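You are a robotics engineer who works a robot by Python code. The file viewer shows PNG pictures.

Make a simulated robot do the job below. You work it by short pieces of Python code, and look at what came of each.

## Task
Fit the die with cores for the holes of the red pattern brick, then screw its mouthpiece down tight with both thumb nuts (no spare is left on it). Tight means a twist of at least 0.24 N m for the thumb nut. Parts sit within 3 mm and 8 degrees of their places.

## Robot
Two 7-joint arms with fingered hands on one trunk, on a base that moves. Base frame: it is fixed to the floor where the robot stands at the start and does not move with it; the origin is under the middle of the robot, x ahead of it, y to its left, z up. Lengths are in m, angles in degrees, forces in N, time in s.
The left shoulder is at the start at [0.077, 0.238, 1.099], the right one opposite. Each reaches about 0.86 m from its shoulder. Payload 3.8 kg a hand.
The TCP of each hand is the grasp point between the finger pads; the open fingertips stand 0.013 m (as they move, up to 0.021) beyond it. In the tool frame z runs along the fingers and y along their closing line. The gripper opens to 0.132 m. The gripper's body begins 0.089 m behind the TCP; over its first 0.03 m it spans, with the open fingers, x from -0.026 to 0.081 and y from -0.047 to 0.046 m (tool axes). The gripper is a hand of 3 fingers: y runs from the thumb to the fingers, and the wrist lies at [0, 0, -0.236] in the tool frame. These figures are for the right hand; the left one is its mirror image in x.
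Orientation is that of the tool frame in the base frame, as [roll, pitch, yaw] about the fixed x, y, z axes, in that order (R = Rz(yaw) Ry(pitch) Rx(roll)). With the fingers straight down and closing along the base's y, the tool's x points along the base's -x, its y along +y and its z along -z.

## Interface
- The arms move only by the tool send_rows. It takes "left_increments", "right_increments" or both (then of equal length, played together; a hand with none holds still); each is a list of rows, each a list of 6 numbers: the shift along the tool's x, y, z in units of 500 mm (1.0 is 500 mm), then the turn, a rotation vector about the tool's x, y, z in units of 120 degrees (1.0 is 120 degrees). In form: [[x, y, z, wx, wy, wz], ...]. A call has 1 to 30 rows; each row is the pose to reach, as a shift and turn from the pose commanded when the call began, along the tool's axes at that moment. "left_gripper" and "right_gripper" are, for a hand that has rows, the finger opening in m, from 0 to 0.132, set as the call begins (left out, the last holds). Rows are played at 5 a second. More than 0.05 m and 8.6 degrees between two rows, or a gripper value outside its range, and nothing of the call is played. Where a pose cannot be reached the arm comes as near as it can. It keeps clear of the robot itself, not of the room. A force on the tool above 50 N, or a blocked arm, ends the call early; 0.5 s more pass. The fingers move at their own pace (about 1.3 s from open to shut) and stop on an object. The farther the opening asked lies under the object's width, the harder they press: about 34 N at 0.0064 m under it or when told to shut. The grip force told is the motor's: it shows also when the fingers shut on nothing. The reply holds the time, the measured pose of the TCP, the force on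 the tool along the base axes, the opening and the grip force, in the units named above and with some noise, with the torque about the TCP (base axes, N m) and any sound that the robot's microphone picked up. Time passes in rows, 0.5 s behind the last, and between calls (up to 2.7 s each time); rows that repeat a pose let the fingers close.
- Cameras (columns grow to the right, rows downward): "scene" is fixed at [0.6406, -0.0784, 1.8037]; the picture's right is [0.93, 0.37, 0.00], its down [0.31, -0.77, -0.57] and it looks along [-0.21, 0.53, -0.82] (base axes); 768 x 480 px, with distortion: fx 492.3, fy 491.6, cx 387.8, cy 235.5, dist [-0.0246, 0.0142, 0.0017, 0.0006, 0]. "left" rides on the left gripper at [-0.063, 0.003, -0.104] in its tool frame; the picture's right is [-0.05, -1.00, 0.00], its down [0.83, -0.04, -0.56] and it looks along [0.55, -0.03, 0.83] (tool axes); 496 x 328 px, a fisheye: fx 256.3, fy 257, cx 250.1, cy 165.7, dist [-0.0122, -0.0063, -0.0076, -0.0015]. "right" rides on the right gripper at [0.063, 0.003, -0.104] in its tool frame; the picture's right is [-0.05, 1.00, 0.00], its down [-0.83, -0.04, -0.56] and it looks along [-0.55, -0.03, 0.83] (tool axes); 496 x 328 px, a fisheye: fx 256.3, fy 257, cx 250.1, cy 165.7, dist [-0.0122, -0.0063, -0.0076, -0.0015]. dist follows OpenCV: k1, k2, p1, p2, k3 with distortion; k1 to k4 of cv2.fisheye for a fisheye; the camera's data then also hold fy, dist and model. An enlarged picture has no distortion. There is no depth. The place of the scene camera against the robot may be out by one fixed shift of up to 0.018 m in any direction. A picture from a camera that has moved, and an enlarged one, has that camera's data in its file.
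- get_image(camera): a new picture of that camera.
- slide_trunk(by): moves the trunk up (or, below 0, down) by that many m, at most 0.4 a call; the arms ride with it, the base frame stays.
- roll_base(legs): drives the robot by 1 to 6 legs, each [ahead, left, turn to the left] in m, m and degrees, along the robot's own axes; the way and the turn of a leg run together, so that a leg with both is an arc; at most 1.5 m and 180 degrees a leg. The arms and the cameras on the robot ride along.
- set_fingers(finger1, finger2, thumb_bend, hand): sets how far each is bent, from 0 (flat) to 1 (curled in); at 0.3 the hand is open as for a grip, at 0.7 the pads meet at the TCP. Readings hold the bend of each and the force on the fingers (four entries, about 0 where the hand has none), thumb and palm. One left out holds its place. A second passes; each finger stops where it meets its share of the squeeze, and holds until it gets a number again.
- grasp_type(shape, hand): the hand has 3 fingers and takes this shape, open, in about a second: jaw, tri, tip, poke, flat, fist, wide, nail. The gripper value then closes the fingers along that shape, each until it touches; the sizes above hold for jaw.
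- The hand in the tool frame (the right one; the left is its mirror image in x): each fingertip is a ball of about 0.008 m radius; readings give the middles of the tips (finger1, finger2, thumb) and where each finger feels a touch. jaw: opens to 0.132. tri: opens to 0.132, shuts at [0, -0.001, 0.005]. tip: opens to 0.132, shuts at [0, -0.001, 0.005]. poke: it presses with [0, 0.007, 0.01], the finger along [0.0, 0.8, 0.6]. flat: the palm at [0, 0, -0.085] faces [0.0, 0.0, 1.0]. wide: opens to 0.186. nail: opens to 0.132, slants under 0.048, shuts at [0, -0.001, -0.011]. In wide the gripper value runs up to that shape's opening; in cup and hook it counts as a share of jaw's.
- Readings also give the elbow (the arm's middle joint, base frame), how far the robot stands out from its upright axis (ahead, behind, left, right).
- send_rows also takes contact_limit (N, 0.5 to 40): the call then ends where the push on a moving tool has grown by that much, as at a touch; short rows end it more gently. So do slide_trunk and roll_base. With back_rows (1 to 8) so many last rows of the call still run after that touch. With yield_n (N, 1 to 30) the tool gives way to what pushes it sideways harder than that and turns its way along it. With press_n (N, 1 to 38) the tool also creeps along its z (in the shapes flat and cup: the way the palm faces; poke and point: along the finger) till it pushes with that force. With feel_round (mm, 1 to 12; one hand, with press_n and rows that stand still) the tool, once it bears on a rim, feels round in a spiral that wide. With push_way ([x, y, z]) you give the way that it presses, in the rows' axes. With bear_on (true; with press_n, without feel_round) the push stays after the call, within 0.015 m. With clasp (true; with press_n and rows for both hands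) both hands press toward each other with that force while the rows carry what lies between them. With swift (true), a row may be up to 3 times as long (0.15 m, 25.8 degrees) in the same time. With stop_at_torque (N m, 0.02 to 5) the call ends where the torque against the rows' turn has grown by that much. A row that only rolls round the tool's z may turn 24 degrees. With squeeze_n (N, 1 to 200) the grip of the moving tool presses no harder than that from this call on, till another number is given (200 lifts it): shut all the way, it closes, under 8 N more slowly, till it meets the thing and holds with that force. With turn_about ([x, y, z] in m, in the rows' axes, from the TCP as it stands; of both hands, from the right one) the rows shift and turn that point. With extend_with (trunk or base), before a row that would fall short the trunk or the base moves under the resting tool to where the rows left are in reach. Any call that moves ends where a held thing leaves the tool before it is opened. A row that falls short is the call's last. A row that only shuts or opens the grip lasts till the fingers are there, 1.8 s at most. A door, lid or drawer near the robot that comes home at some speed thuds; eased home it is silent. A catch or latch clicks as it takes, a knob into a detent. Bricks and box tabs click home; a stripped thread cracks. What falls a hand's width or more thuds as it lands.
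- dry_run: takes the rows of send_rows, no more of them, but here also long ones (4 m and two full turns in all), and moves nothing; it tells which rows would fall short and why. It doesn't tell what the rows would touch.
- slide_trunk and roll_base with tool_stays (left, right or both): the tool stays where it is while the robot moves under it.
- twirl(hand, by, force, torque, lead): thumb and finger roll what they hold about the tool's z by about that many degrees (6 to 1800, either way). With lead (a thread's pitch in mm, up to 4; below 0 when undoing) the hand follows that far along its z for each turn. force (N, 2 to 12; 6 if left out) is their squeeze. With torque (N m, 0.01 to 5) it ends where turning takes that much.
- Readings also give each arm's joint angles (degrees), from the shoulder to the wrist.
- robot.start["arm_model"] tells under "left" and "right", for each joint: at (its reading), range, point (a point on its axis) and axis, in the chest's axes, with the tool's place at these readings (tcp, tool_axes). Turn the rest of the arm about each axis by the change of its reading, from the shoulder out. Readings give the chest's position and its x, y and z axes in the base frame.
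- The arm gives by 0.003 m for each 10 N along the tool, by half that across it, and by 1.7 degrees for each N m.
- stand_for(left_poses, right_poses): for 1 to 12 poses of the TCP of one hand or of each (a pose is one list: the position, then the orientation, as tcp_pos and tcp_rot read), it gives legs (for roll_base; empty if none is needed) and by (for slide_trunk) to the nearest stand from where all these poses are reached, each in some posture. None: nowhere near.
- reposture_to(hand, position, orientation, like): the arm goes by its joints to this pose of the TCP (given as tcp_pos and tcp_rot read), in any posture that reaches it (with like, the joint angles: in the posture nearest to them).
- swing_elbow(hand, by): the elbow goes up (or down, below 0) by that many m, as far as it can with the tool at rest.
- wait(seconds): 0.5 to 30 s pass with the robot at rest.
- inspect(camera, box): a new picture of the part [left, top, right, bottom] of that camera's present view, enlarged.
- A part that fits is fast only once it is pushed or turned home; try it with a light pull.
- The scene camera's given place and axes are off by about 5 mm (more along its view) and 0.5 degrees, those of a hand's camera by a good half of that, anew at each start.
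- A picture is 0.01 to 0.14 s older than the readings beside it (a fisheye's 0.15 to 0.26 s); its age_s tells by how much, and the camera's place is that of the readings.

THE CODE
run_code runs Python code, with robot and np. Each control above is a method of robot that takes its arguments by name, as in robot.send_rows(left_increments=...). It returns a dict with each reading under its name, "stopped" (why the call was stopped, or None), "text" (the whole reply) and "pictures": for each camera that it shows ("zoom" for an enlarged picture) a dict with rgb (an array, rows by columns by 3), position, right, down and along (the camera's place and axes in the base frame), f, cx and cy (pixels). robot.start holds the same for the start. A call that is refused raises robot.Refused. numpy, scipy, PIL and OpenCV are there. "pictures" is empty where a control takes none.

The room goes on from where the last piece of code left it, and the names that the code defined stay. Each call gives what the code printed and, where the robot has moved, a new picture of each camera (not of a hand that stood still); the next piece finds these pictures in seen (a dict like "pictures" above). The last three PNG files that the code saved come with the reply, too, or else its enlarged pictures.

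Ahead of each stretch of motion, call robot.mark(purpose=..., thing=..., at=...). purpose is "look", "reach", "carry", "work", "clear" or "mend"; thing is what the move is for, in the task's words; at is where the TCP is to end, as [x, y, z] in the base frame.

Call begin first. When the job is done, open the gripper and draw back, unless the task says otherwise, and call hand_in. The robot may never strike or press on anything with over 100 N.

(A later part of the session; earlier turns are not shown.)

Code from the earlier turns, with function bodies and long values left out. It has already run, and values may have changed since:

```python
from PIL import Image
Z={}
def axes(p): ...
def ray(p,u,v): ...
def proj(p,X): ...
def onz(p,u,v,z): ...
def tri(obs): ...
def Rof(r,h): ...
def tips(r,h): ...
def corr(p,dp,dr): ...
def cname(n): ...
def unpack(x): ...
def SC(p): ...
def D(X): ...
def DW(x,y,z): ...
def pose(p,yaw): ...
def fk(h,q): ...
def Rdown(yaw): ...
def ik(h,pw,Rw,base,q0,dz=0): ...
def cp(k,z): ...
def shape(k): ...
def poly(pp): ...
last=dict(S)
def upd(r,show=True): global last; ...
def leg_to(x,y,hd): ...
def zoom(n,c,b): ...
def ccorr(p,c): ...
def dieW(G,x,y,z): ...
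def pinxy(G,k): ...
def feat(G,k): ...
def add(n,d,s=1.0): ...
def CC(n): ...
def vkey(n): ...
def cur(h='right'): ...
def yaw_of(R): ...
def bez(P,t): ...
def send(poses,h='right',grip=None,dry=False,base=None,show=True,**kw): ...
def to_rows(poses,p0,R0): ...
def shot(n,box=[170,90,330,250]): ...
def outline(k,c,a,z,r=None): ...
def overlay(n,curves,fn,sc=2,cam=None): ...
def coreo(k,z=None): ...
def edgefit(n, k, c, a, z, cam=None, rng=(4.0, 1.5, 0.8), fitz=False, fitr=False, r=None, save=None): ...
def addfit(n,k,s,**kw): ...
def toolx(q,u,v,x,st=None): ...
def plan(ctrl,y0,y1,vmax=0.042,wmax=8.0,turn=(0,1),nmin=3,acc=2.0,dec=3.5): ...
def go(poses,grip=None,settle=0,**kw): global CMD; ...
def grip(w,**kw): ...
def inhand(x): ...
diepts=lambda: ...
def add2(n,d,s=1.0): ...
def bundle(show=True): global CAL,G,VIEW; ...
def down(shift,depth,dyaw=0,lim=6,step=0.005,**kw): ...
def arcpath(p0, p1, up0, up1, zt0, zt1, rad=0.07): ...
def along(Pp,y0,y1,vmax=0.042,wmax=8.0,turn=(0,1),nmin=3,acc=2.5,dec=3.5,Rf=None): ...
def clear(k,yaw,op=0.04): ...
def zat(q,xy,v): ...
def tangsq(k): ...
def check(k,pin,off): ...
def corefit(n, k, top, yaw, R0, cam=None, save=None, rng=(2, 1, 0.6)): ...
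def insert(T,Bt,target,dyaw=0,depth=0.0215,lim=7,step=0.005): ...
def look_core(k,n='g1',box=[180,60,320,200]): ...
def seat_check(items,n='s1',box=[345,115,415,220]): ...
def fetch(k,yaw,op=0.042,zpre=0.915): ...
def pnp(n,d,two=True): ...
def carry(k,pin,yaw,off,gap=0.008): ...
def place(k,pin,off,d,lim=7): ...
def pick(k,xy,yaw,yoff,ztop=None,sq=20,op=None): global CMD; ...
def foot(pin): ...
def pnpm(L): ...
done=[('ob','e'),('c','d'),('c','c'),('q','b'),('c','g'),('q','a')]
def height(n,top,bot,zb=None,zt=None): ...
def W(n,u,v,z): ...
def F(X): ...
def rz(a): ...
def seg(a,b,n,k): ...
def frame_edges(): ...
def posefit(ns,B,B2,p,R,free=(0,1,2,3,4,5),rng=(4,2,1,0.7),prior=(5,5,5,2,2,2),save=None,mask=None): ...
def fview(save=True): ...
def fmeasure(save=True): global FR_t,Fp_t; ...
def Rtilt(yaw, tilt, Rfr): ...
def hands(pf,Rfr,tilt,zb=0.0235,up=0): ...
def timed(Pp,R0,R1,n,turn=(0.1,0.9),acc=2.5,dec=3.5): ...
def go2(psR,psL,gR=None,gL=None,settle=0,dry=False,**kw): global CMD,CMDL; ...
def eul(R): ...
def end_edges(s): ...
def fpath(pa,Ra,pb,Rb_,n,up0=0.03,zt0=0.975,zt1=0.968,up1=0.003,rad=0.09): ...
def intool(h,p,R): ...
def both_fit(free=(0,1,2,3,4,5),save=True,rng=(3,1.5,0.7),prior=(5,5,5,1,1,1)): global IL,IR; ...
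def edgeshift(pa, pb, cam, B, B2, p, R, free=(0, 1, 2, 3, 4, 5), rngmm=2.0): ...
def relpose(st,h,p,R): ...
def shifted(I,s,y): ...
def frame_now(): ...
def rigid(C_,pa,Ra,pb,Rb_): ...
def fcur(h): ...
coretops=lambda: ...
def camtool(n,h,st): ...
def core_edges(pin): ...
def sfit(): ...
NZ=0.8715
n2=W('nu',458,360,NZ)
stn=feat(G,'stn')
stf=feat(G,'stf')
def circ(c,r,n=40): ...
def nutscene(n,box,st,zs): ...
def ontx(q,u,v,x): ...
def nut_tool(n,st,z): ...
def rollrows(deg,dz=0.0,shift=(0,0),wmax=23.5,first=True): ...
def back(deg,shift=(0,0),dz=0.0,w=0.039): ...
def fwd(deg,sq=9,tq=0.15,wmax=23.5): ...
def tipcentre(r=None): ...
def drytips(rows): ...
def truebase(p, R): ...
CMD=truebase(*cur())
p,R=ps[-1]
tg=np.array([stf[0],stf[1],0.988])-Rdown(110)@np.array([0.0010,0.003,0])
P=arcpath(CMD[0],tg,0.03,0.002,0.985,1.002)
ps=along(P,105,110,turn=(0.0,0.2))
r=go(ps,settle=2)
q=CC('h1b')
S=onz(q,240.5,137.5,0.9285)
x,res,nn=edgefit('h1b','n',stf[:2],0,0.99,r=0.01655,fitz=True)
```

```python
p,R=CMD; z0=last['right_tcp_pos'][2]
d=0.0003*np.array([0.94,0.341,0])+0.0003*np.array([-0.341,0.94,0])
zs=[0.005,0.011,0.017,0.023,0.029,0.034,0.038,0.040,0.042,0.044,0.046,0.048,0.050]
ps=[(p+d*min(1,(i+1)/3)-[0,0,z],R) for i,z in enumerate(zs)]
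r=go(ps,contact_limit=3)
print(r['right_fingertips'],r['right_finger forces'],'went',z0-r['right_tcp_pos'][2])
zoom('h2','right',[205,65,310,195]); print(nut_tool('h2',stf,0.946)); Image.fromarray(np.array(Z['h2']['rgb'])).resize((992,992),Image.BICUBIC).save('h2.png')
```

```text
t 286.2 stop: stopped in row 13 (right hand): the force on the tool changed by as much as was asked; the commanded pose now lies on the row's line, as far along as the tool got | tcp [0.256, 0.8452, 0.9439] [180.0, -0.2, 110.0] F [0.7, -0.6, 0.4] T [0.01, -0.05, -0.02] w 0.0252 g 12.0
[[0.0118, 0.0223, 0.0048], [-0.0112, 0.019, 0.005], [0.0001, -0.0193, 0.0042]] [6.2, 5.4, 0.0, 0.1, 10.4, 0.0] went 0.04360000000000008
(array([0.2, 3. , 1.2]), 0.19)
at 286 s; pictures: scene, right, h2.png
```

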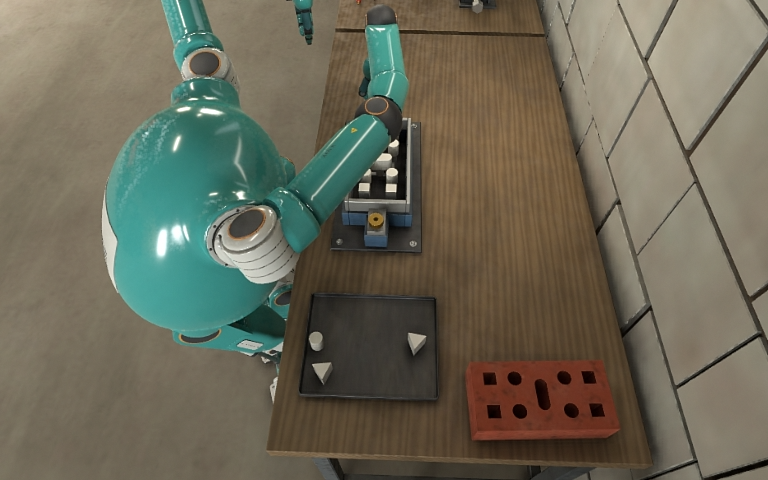

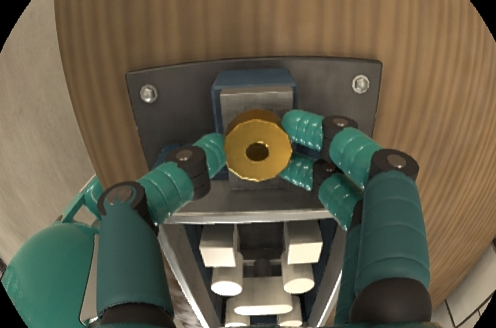

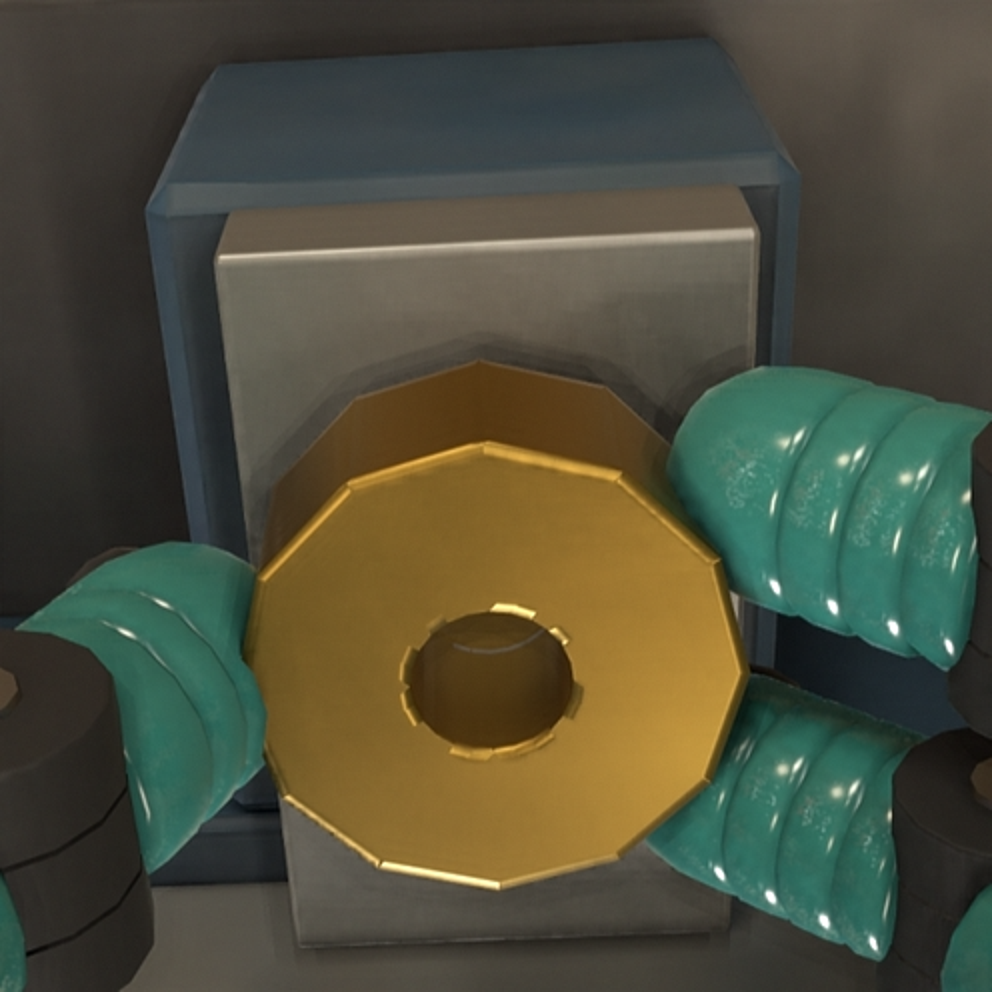

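```python
robot.mark(purpose='work',thing='second thumb nut',at=[round(stf[0],4),round(stf[1],4),0.937])
c=np.array([0.0010,0.0025])
def rot2(a): a=np.radians(a); return np.array([[np.cos(a),-np.sin(a)],[np.sin(a),np.cos(a)]])
angs=np.cumsum([4]+[8.4]*20+[5,2])
rows=[list((c-rot2(a)@c)/0.5)+[0,0,0,a/120] for a in angs]
print(robot.dry_run(right_increments=rows)['text'])
r=upd(robot.send_rows(right_increments=rows,press_n=3,stop_at_torque=0.15))
print(r['right_fingertips'],r['right_finger forces'],[ (k,r[k]) for k in r if 'sound' in k],tipcentre(),r['right_joint angles'])
zoom('h2','right',[205,65,310,195]); print(nut_tool('h2',stf,0.945)); Image.fromarray(np.array(Z['h2']['rgb'])).resize((992,992),Image.BICUBIC).save('h2.png')
```

```text
every row is in reach
right fingertips at the last pose, as now bent (base frame): [[0.244, 0.831, 0.938], [0.238, 0.855, 0.938], [0.279, 0.858, 0.939]]
t 291.2 stop: None | tcp [0.2605, 0.8519, 0.9419] [-179.9, 0.2, -69.0] F [-0.5, 2.2, 0.4] T [0.05, -0.01, 0.05] w 0.0237 g 11.8
[[0.0119, 0.0222, 0.0043], [-0.0112, 0.019, 0.005], [0.0004, -0.0201, 0.005]] [5.6, 5.6, 0.0, 0.0, 10.6, 0.0] [] (array([0.0029, 0.0019]), np.float64(0.022169118549116806)) [126.7, -0.4, -75.1, 44.3, -82.0, 92.0, 94.3]
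(array([-0.6,  3.3,  2.3]), 0.16)
at 291 s; pictures: scene, right, h2.png
```

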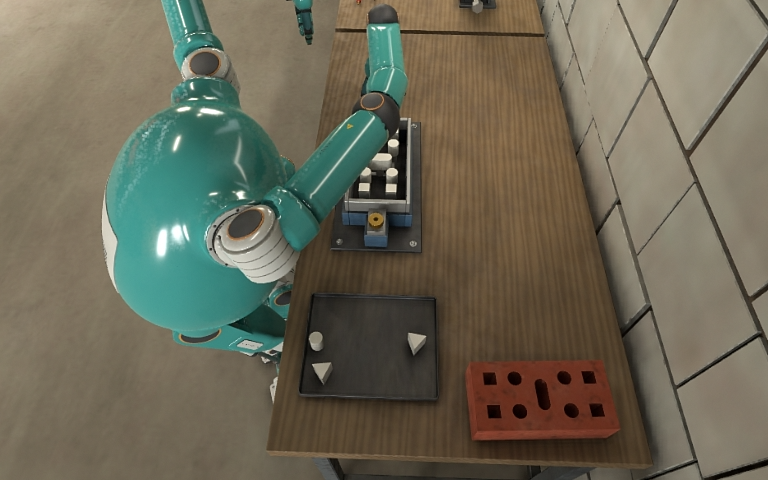

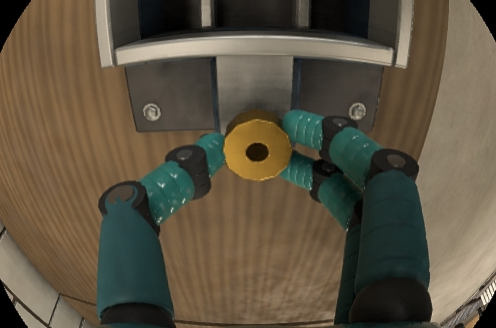

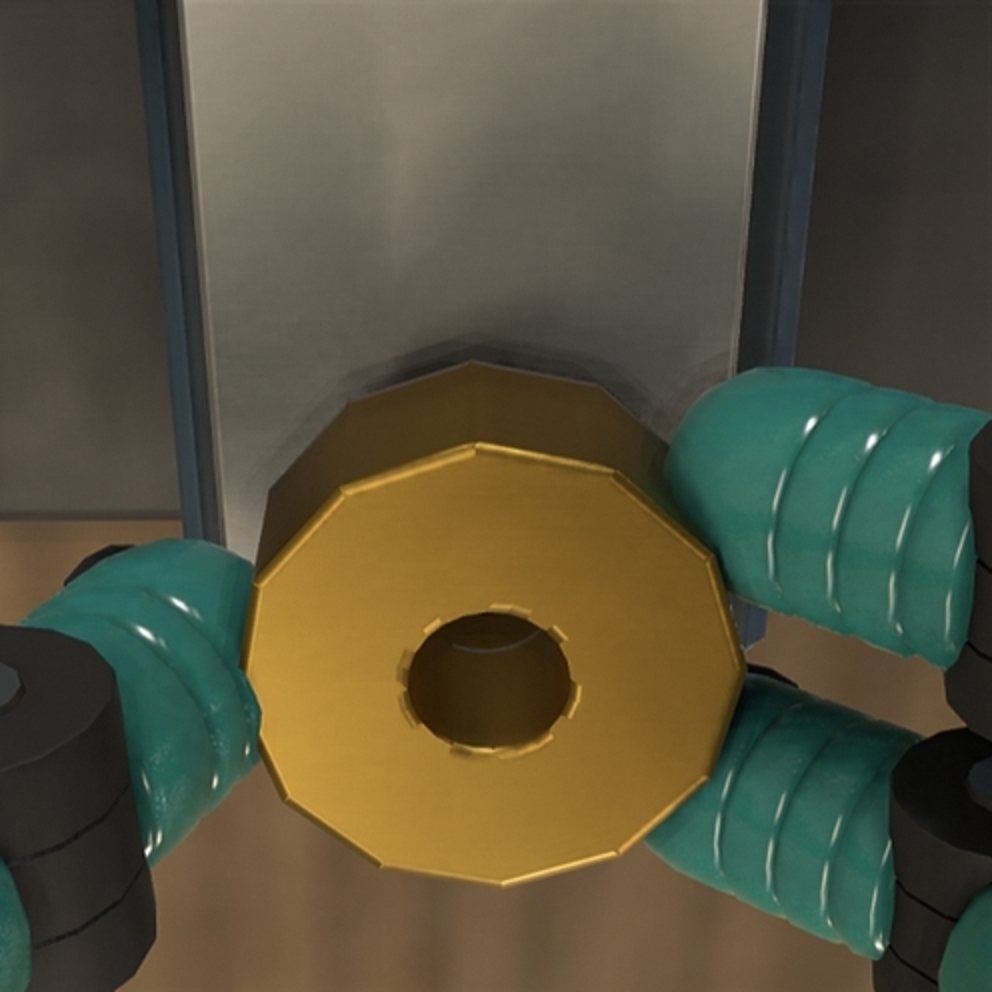

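```python
r=back(254,shift=(0.0017,0.0027),dz=-0.0008)
if not r['stopped']:
    r=fwd(330); print(tipcentre(),r['right_joint angles'])
    zoom('h3','right',[205,65,310,195]); print(nut_tool('h3',stf,0.943)); Image.fromarray(np.array(Z['h3']['rgb'])).save('h3.png')
if not r['stopped']:
    r=back(330,dz=0.0008)
if not r['stopped']:
    r=fwd(330); print(tipcentre(),r['right_joint angles'])
zoom('h2','right',[205,65,310,195]); print(nut_tool('h2',stf,0.942)); Image.fromarray(np.array(Z['h2']['rgb'])).save('h2.png')
```

```text
t 294.3 stop: None | tcp [0.2586, 0.8463, 0.9422] [-179.8, -0.1, -175.0] F [-0.2, -0.4, 0.1] T [-0.04, 0.0, 0.02] w 0.0395 g 0.0
t 298.5 stop: None | tcp [0.259, 0.848, 0.9411] [179.9, 0.1, -145.1] F [-1.5, 2.6, -0.4] T [0.05, 0.0, 0.03] w 0.0276 g 8.9
   tips [[0.012, 0.0195, 0.0047], [-0.0117, 0.0195, 0.0053], [0.0001, -0.0219, 0.0035]] ff [3.7, 5.4, 0.1, 0.0, 5.3, 0.0] []
(array([0.0001, 0.0005]), np.float64(0.02239594953354021)) [127.4, 0.4, -77.8, 45.9, -79.2, 90.5, 171.1]
(array([-2.2,  1.2,  2.9]), 0.14)
t 303.2 stop: None | tcp [0.2591, 0.848, 0.9413] [179.9, 0.1, -174.8] F [-0.3, -0.5, 0.1] T [-0.01, -0.02, 0.03] w 0.0395 g 0.0
t 308.1 stop: None | tcp [0.2571, 0.8477, 0.9416] [-179.9, 0.0, -144.9] F [-1.0, -0.3, -0.6] T [0.04, 0.02, 0.06] w 0.0264 g 7.8
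   tips [[0.0126, 0.0182, 0.005], [-0.0119, 0.0195, 0.005], [0.0001, -0.0217, 0.0047]] ff [2.8, 3.7, 0.1, 0.1, 5.0, 0.0] []
(array([-0.0006,  0.0004]), np.float64(0.02214773970697481)) [127.8, 0.2, -78.2, 45.4, -78.5, 90.6, 170.8]
(array([-2.9,  1.5,  4.1]), 0.13)
at 308 s; pictures: scene, right, h3.png, h2.png
```

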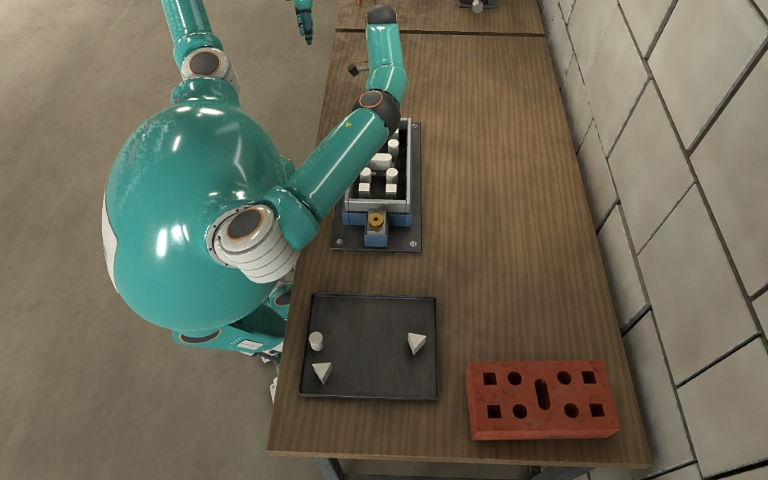

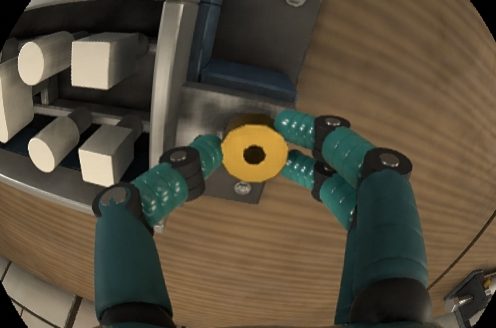

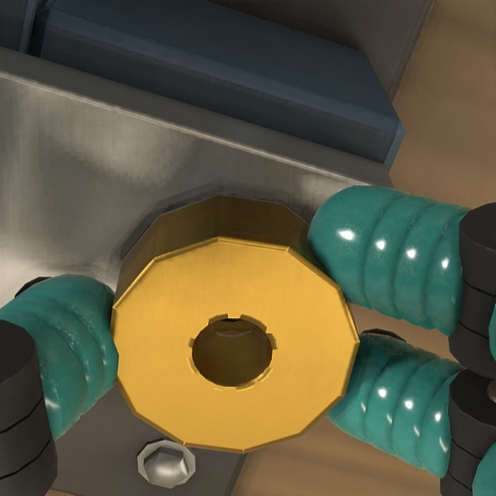

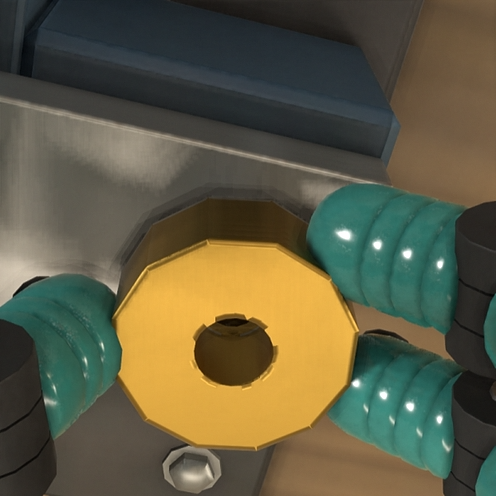

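```python
for dz in(0.0014,0.0012,0.0008):
    r=back(330,dz=dz,w=0.0385)
    if r['stopped']: break
    r=fwd(330); print(tipcentre())
    if r['stopped']: break
zoom('h2','right',[205,65,310,195]); print(nut_tool('h2',stf,0.938)); Image.fromarray(np.array(Z['h2']['rgb'])).save('h2.png')
```

```text
t 312.1 stop: None | tcp [0.2576, 0.8482, 0.9405] [-179.7, 0.3, -174.9] F [-0.6, 0.1, 0.0] T [0.02, 0.02, -0.03] w 0.0386 g 0.1
t 316.3 stop: None | tcp [0.2594, 0.8483, 0.9388] [-179.9, -0.2, -144.9] F [1.2, -1.0, 0.0] T [0.02, 0.03, 0.04] w 0.0251 g 5.8
   tips [[0.0117, 0.0203, 0.0051], [-0.0119, 0.0201, 0.0056], [-0.0006, -0.0232, 0.0041]] ff [2.7, 2.5, 0.0, 0.0, 6.3, 0.0] []
(array([0.0001, 0.0001]), np.float64(0.023309061185148194))
t 320.1 stop: None | tcp [0.2593, 0.8478, 0.9387] [-179.7, -0.1, -174.9] F [-0.4, 0.4, 0.0] T [0.0, 0.02, -0.02] w 0.0374 g 0.1
t 324.4 stop: None | tcp [0.2593, 0.8478, 0.9377] [-179.9, 0.0, -145.2] F [4.1, 1.1, -0.3] T [0.02, -0.01, 0.01] w 0.0251 g 9.0
   tips [[0.0118, 0.0211, 0.0057], [-0.0116, 0.02, 0.004], [0.0001, -0.0213, 0.0043]] ff [4.8, 3.6, 0.1, 0.0, 8.6, 0.0] []
(array([0.001 , 0.0013]), np.float64(0.022582303796540686))
t 329.0 stop: None | tcp [0.2587, 0.8476, 0.9392] [180.0, -0.3, -174.9] F [0.7, -0.3, 0.5] T [-0.02, 0.0, -0.02] w 0.0373 g 0.1
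t 334.2 stop: None | tcp [0.2585, 0.8486, 0.9385] [-179.7, -0.2, -145.0] F [-0.3, -0.2, 0.4] T [-0.01, 0.04, 0.03] w 0.0243 g 9.1
   tips [[0.0121, 0.0191, 0.0047], [-0.0125, 0.0198, 0.0046], [-0.0003, -0.0222, 0.0037]] ff [4.8, 4.5, 0.0, 0.0, 8.1, 0.0] []
(array([-0.0007,  0.0004]), np.float64(0.02264814605742042))
(array([-2.2,  1.5,  4.2]), 0.12)
at 334 s; pictures: scene, right, h2.png
```

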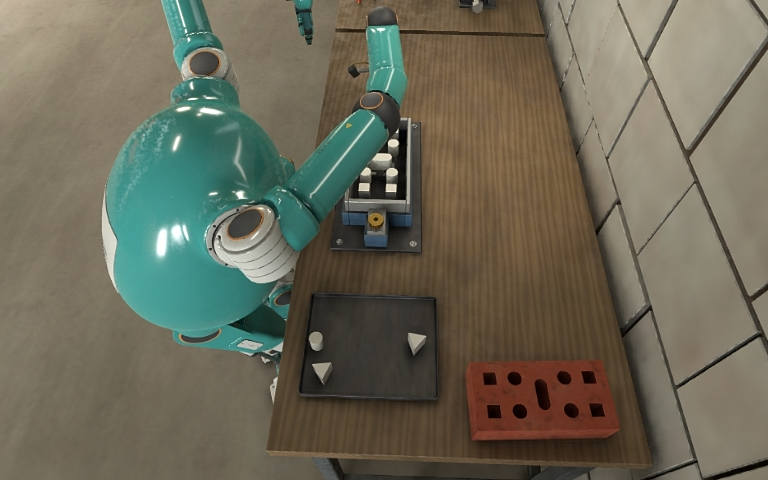

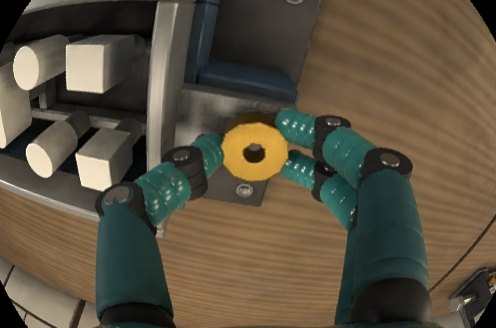

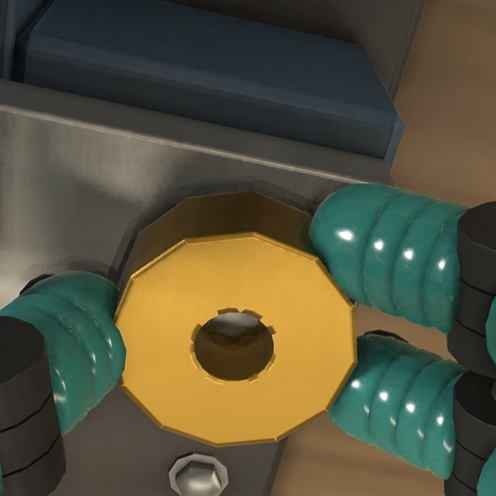

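```python
r=back(210,dz=0.0008,w=0.038)
if not r['stopped']:
    rows=[[0]*6]+[[0,0,0,0,0,a/120] for a in np.cumsum([3]+[6]*28)]
    r=upd(robot.send_rows(right_increments=rows,right_gripper=0.0,squeeze_n=25,stop_at_torque=0.27))
    print(r['right_fingertips'],r['right_finger forces'],[ (k,r[k]) for k in r if 'sound' in k],tipcentre())
zoom('k4','right',[205,95,300,195]); print(nut_tool('k4',stf,0.937)); Image.fromarray(np.array(Z['k4']['rgb'])).save('h2.png')
```

```text
t 338.5 stop: None | tcp [0.2583, 0.8481, 0.9379] [180.0, 0.3, 65.1] F [0.0, -0.2, 0.7] T [0.0, -0.01, 0.0] w 0.0375 g 0.0
t 343.7 stop: stopped in row 15 (right hand): the torque grew by the amount asked; the commanded pose is now the measured one | tcp [0.2567, 0.8503, 0.9368] [-179.8, 0.0, -9.4] F [-2.2, 2.4, 0.1] T [-0.01, 0.0, 0.14] w 0.0245 g 24.8
[[0.0121, 0.019, 0.0048], [-0.0118, 0.0169, 0.0046], [0.0002, -0.0213, 0.0031]] [12.9, 9.5, 0.1, 0.0, 25.2, 0.1] [] (array([0.0017, 0.0002]), np.float64(0.021513422175151654))
(array([-1.3,  1.4,  4.9]), 0.15)
at 344 s; pictures: scene, right, h2.png
```

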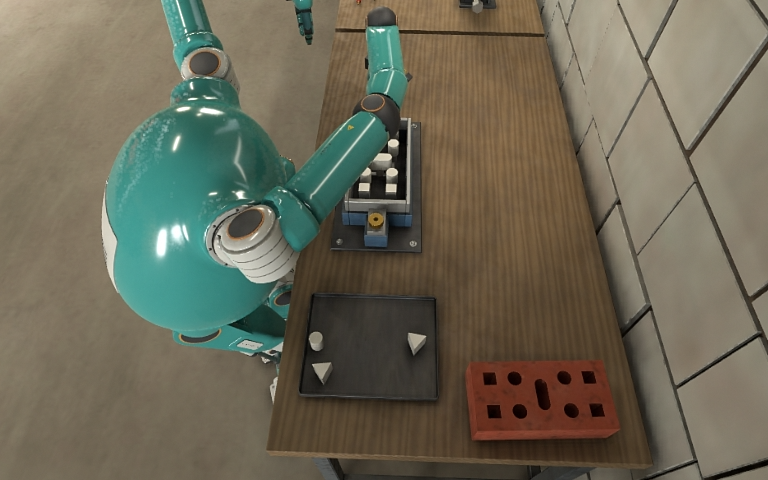

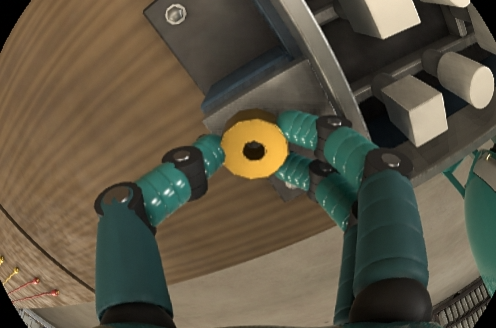

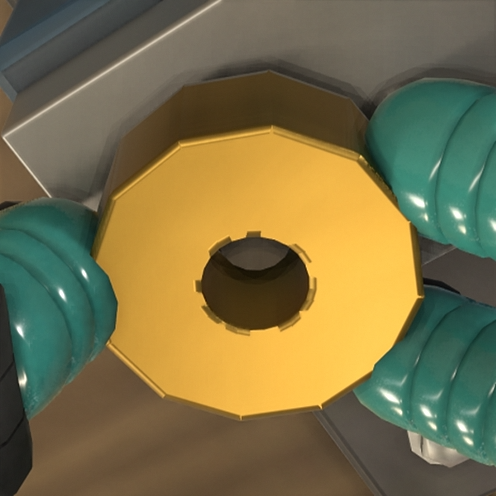

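```python
rows=[[0,0,0,0,0,a/120] for a in(2,4,6,8,10,12,14,16,16)]
r=upd(robot.send_rows(right_increments=rows,stop_at_torque=0.30))
print(r['right_fingertips'],r['right_finger forces'],[ (k,r[k]) for k in r if 'sound' in k])
print([l for l in r['text'].split('\n') if not l.startswith(('left_','right_'))][7:])
zoom('k5','right',[205,95,300,195]); Image.fromarray(np.array(Z['k5']['rgb'])).save('h2.png')
```

```text
t 346.4 stop: None | tcp [0.2567, 0.8505, 0.9369] [-179.6, 0.1, -25.0] F [-0.7, 4.6, 0.0] T [-0.01, -0.03, 0.37] w 0.0244 g 24.9
[[0.0121, 0.019, 0.0048], [-0.0118, 0.0169, 0.0046], [0.0002, -0.022, 0.0043]] [12.8, 9.4, 0.1, 0.0, 27.2, 0.1] []
[]
at 346 s; pictures: scene, right, h2.png
```

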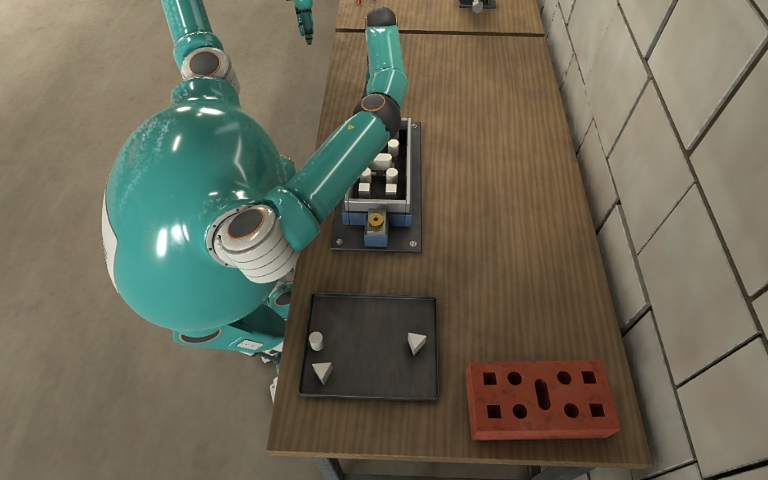

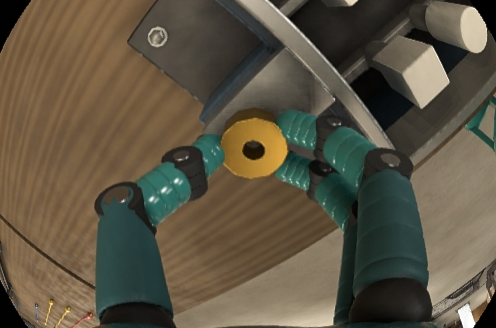

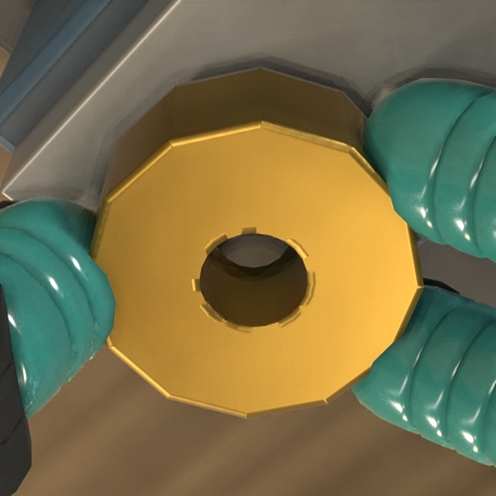

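```python
print(last['right_touch'], last['right_ft_torque'], last['right_wrist_force'])
zoom('k6','right',[230,40,420,230]); Image.fromarray(np.array(Z['k6']['rgb'])).resize((992,992),Image.BICUBIC).save('h2.png')
CMD=truebase(*cur())
p,R=CMD; y0=yaw_of(R)
tg=np.array([0.60,0.58,1.10])
P=bez([p+[0,0,0.03],p+[0,0,0.14],p+[0.10,-0.06,0.16],tg],np.linspace(0,1,300)); P=np.vstack([np.linspace(p,p+[0,0,0.03],30),P])
ps=along(P,y0,40,turn=(0.08,1.0))
send([(p,R)]+ps,dry=True,base=CMD)
```

```text
[[0.0099, 0.0139, 0.0053], [-0.009, 0.0116, 0.0054], [0.0015, -0.016, 0.0036]] [-0.01, -0.03, 0.37] [-0.7, 4.6, 0.0]
base from 5 dry runs; res 0.7 [0.2572 0.8491 0.9371] [-179.7031    0.1717  -25.6022]
17 every row is in reach
right fingertips at the last pose, as now bent (base frame): [[0.622, 0.573, 1.095], [0.602, 0.559, 1.096], [0.586, 0.597, 1.096]]
at 346 s; pictures: scene, h2.png
```

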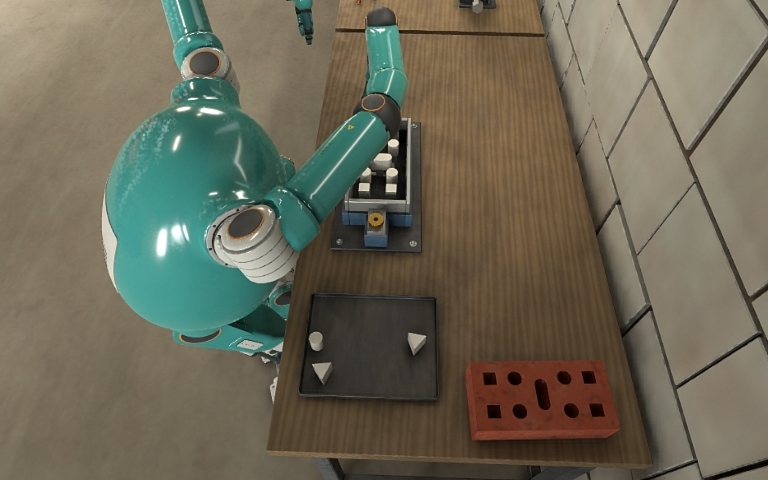

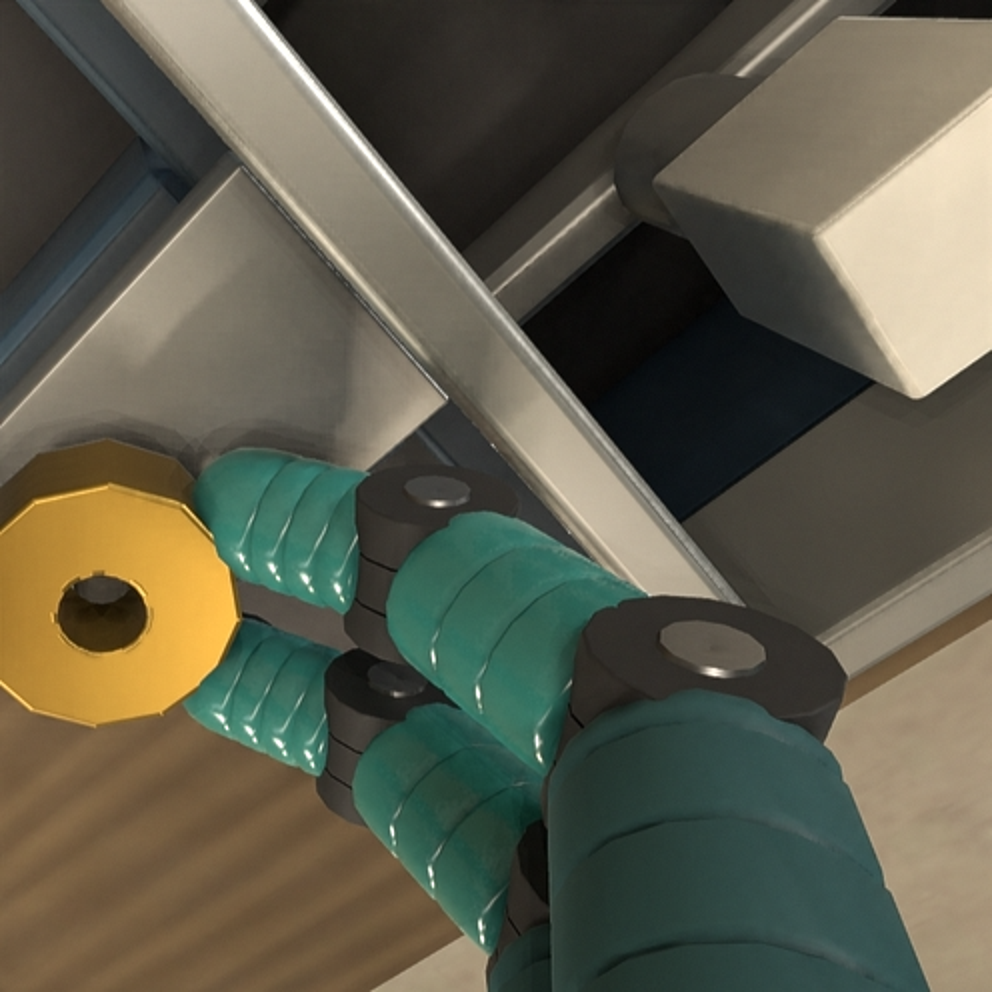

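```python
robot.mark(purpose='clear',thing='second thumb nut',at=[0.60,0.58,1.10])
p,R=CMD
r=go([(p,R),(p+[0,0,0.006],R),(p+[0,0,0.02],R),(p+[0,0,0.04],R),(p+[0,0,0.055],R)],grip=0.040)
if not r['stopped']:
    p,R=CMD
    P=bez([p,p+[0,0,0.08],p+[0.10,-0.06,0.11],tg],np.linspace(0,1,300))
    ps=along(P,y0,40)
    rows=to_rows(ps,p,R)
    r=upd(robot.send_rows(right_increments=rows,right_gripper=0.12,left_increments=[[0]*6]*len(rows),left_gripper=0.10)); CMD=ps[-1]
    print(r['left_tcp_pos'],r['left_width'],r['left_wrist_force'])
zoom('s3','scene',[325,95,435,255]); Image.fromarray(np.array(Z['s3']['rgb'])).resize((1536,960),Image.BICUBIC).save('a.png')
nutscene('sn',[358,196,396,240],stn,(0.936,0.937,0.938))
nutscene('sf',[362,90,404,130],stf,(0.936,0.937,0.938))
```

```text
t 349.2 stop: None | tcp [0.2585, 0.8498, 0.9916] [-179.7, 0.0, -25.4] F [0.3, -0.5, 0.7] T [-0.01, 0.01, -0.01] w 0.0406 g 0.0
t 352.5 stop: None | tcp [0.6, 0.578, 1.1026] [-179.9, 0.0, 39.9] F [-0.3, 0.5, -0.3] T [0.03, 0.04, 0.02] w 0.1182 g 0.0
[0.0027, 0.9434, 1.0254] 0.0969 [-0.6, 0.4, -0.5]
sn 0.936 ex,ey [-0.31  1.1 ] 0.09 8
sn 0.937 ex,ey [-0.21  0.33] 0.09 7
sn 0.938 ex,ey [-0.21 -0.42] 0.06 7
sf 0.936 ex,ey [-0.09  2.54] 0.17 64
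sf 0.937 ex,ey [-0.04  1.38] 0.16 64
sf 0.938 ex,ey [0.  0.2] 0.15 64
at 352 s; pictures: scene, right, left, a.png, sn.png, sf.png
```

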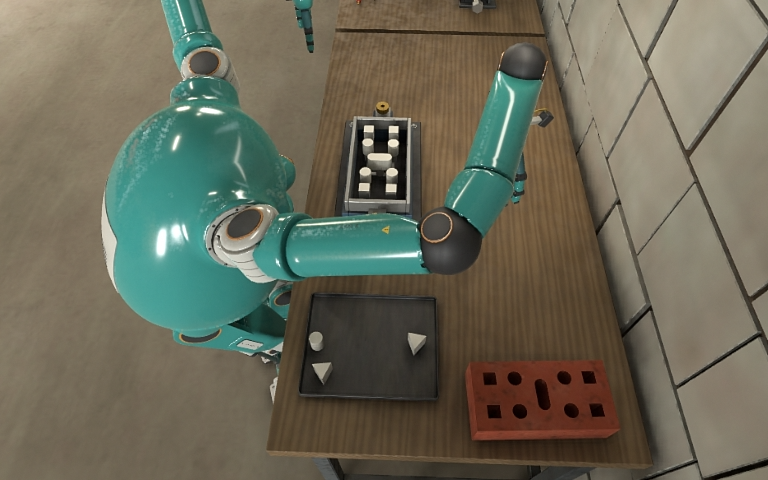

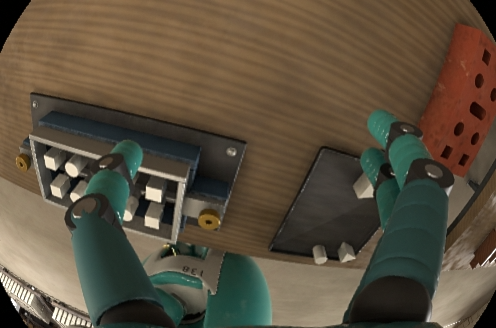

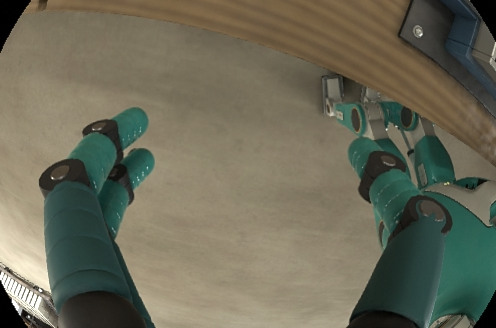

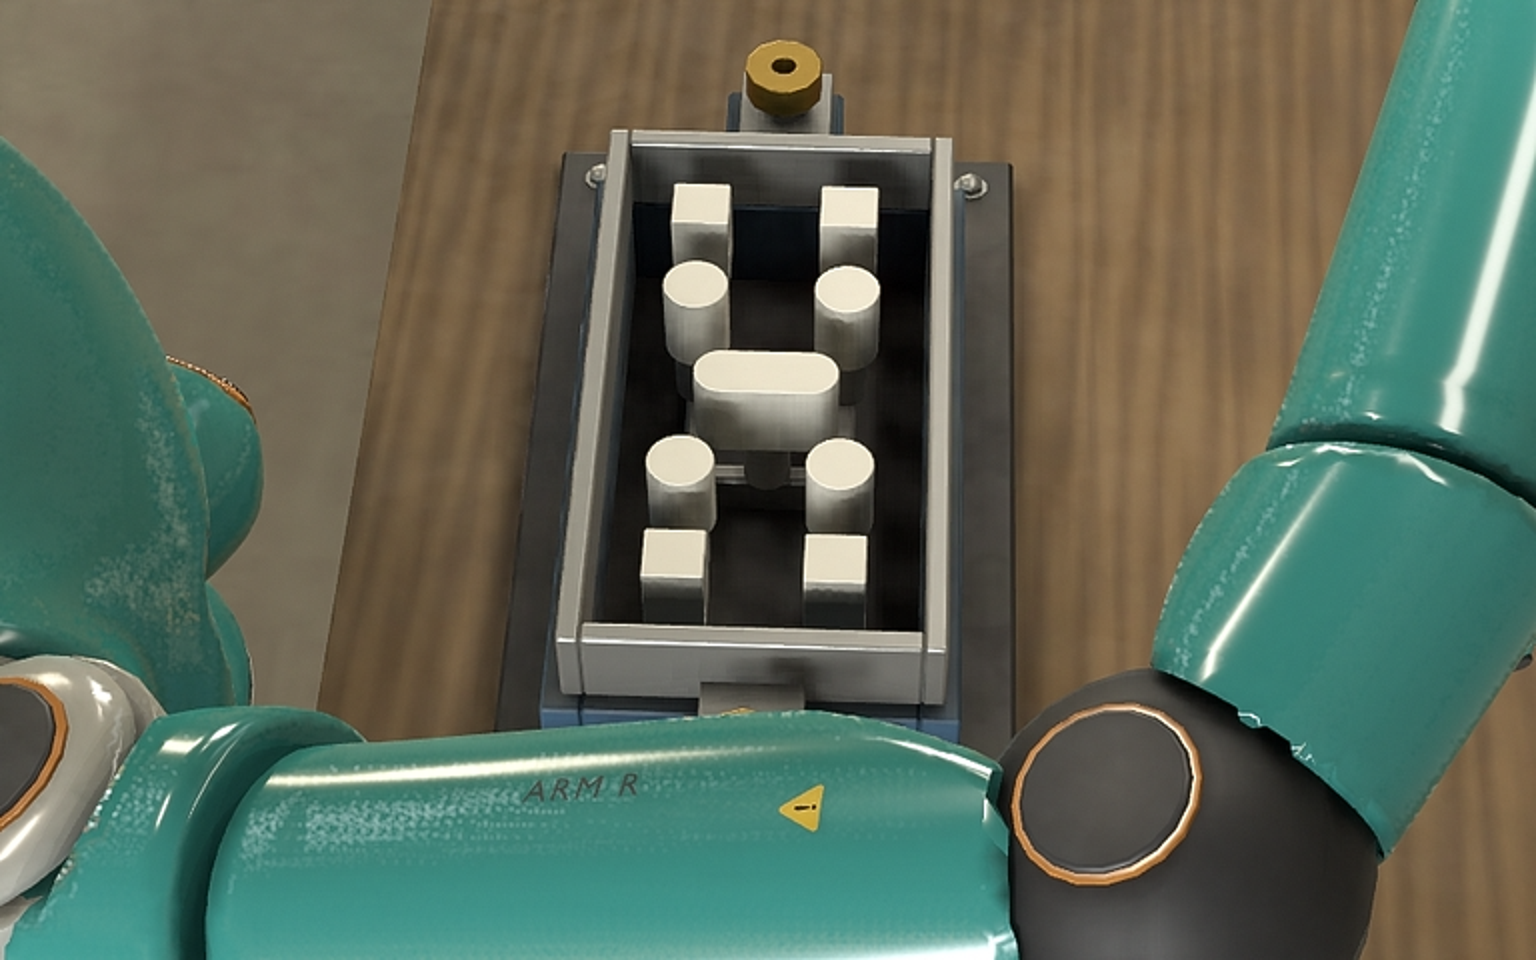

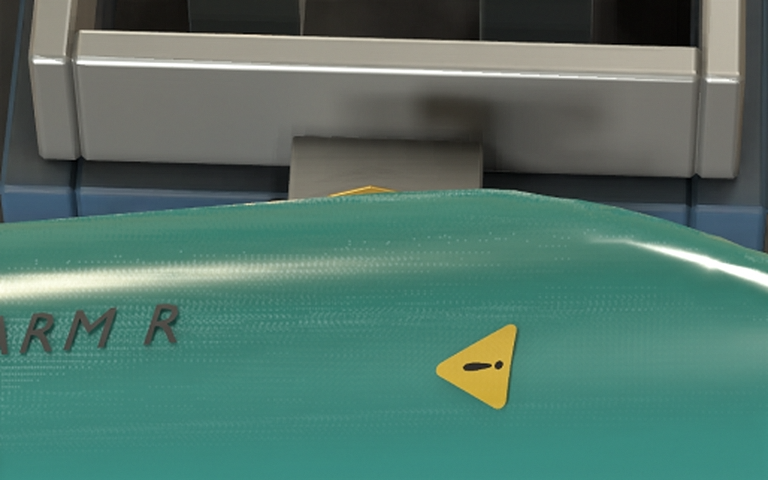

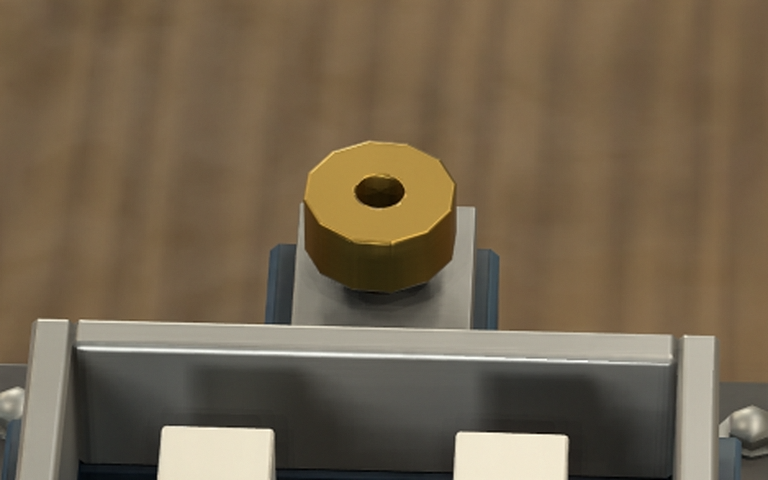

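```python
try: seat_check(done)
except Exception as e: print('seat',e)
try: print(sfit())
except Exception as e: print('sfit',e)
zoom('f1','right',[180,190,240,245]); zoom('f2','right',[2,138,52,188]); zoom('f3','scene',[455,345,635,450])
a=np.hstack([np.array(Z['f1']['rgb']),np.array(Z['f2']['rgb'])]); Image.fromarray(a).resize((a.shape[1]*3//2,a.shape[0]*3//2),Image.BICUBIC).save('a.png')
Image.fromarray(np.array(Z['f3']['rgb'])).save('b.png')
q=CC('st0'); print('far stud in earlier scene picture',np.round((onz(q,392.3,31.8,0.9285)-stf)*1000,1),'near',np.round((onz(q,371.7,378.5,0.9285)-stn)*1000,1))
Image.fromarray(np.array(Z['st0']['rgb'])[10:70,360:425]).resize((650,600),Image.BICUBIC).save('c.png')
```

```text
seat e [-0.   0.2] -0.1 0.02 64
 seat d [ 0.4 -0. ] 0.0 0.03 64
 seat c [-0.2  0.8] 0.0 0.02 64
 seat b [0.  0.4] -0.7 0.02 48
 seat g [0.2 0. ] 0.0 0.03 64
 seat a [-0.3  0.2] -0.7 0.02 48
 seat f [-0.7 -0.1] 0.0 0.03 64
 seat h [-0.3  0. ] -0.4 0.02 48
 seat i [-0.1 -0.4] 0.1 0.02 48
mouthpiece off (mm) [0.05 1.04 0.  ] turn -0.05 0.03 147
None
far stud in earlier scene picture [ 2.3 -5.2  0. ] near [ 0.7 -1.6  0. ]
at 352 s; pictures: a.png, b.png, c.png
```

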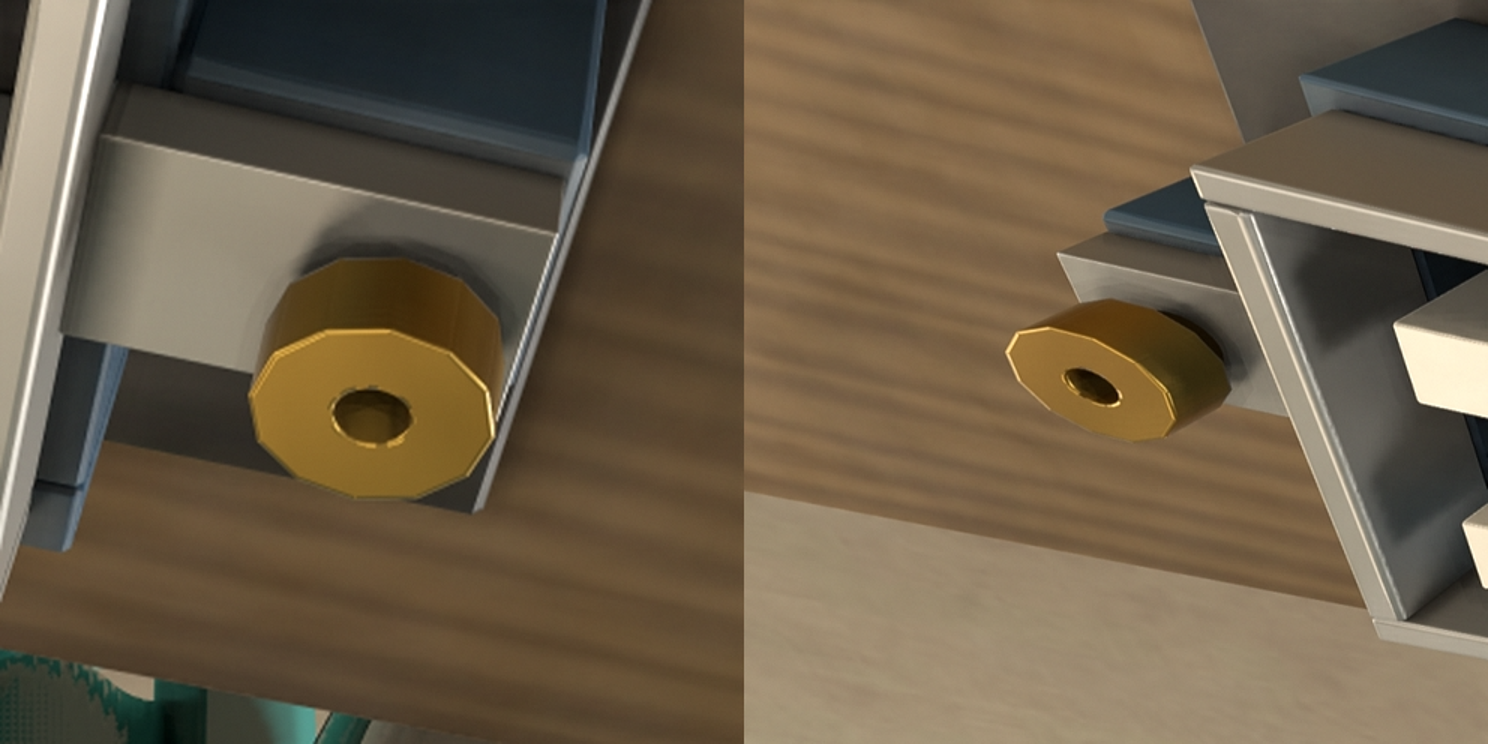

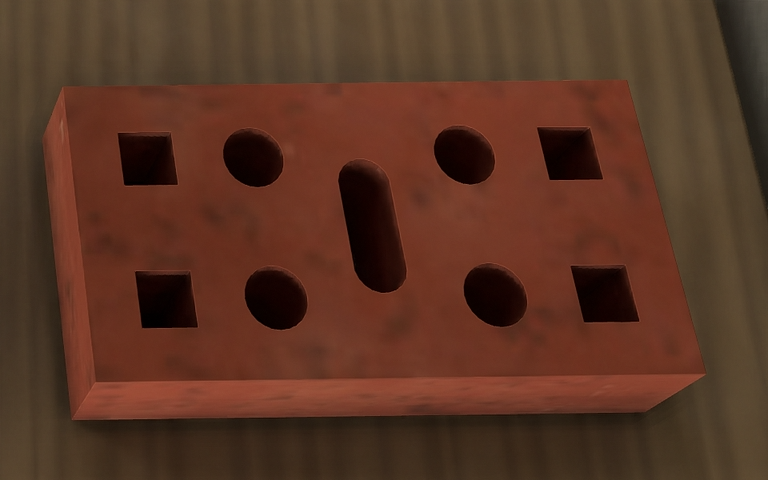

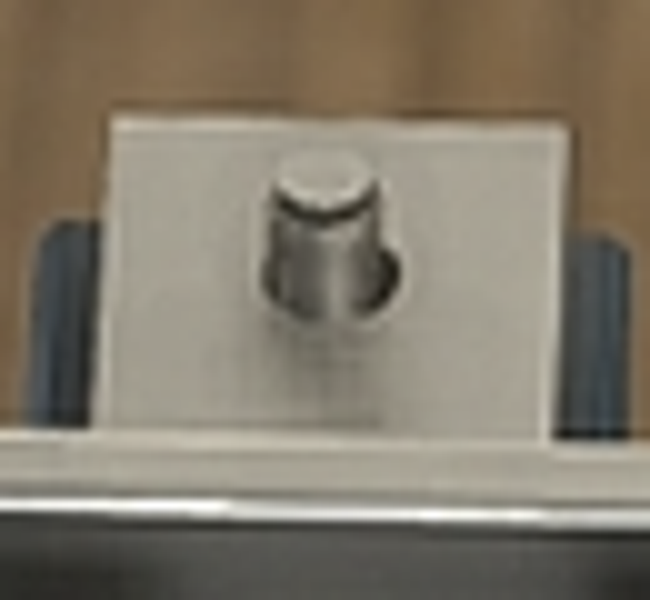

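Request:
hand_in()

```text
Handed in.
```

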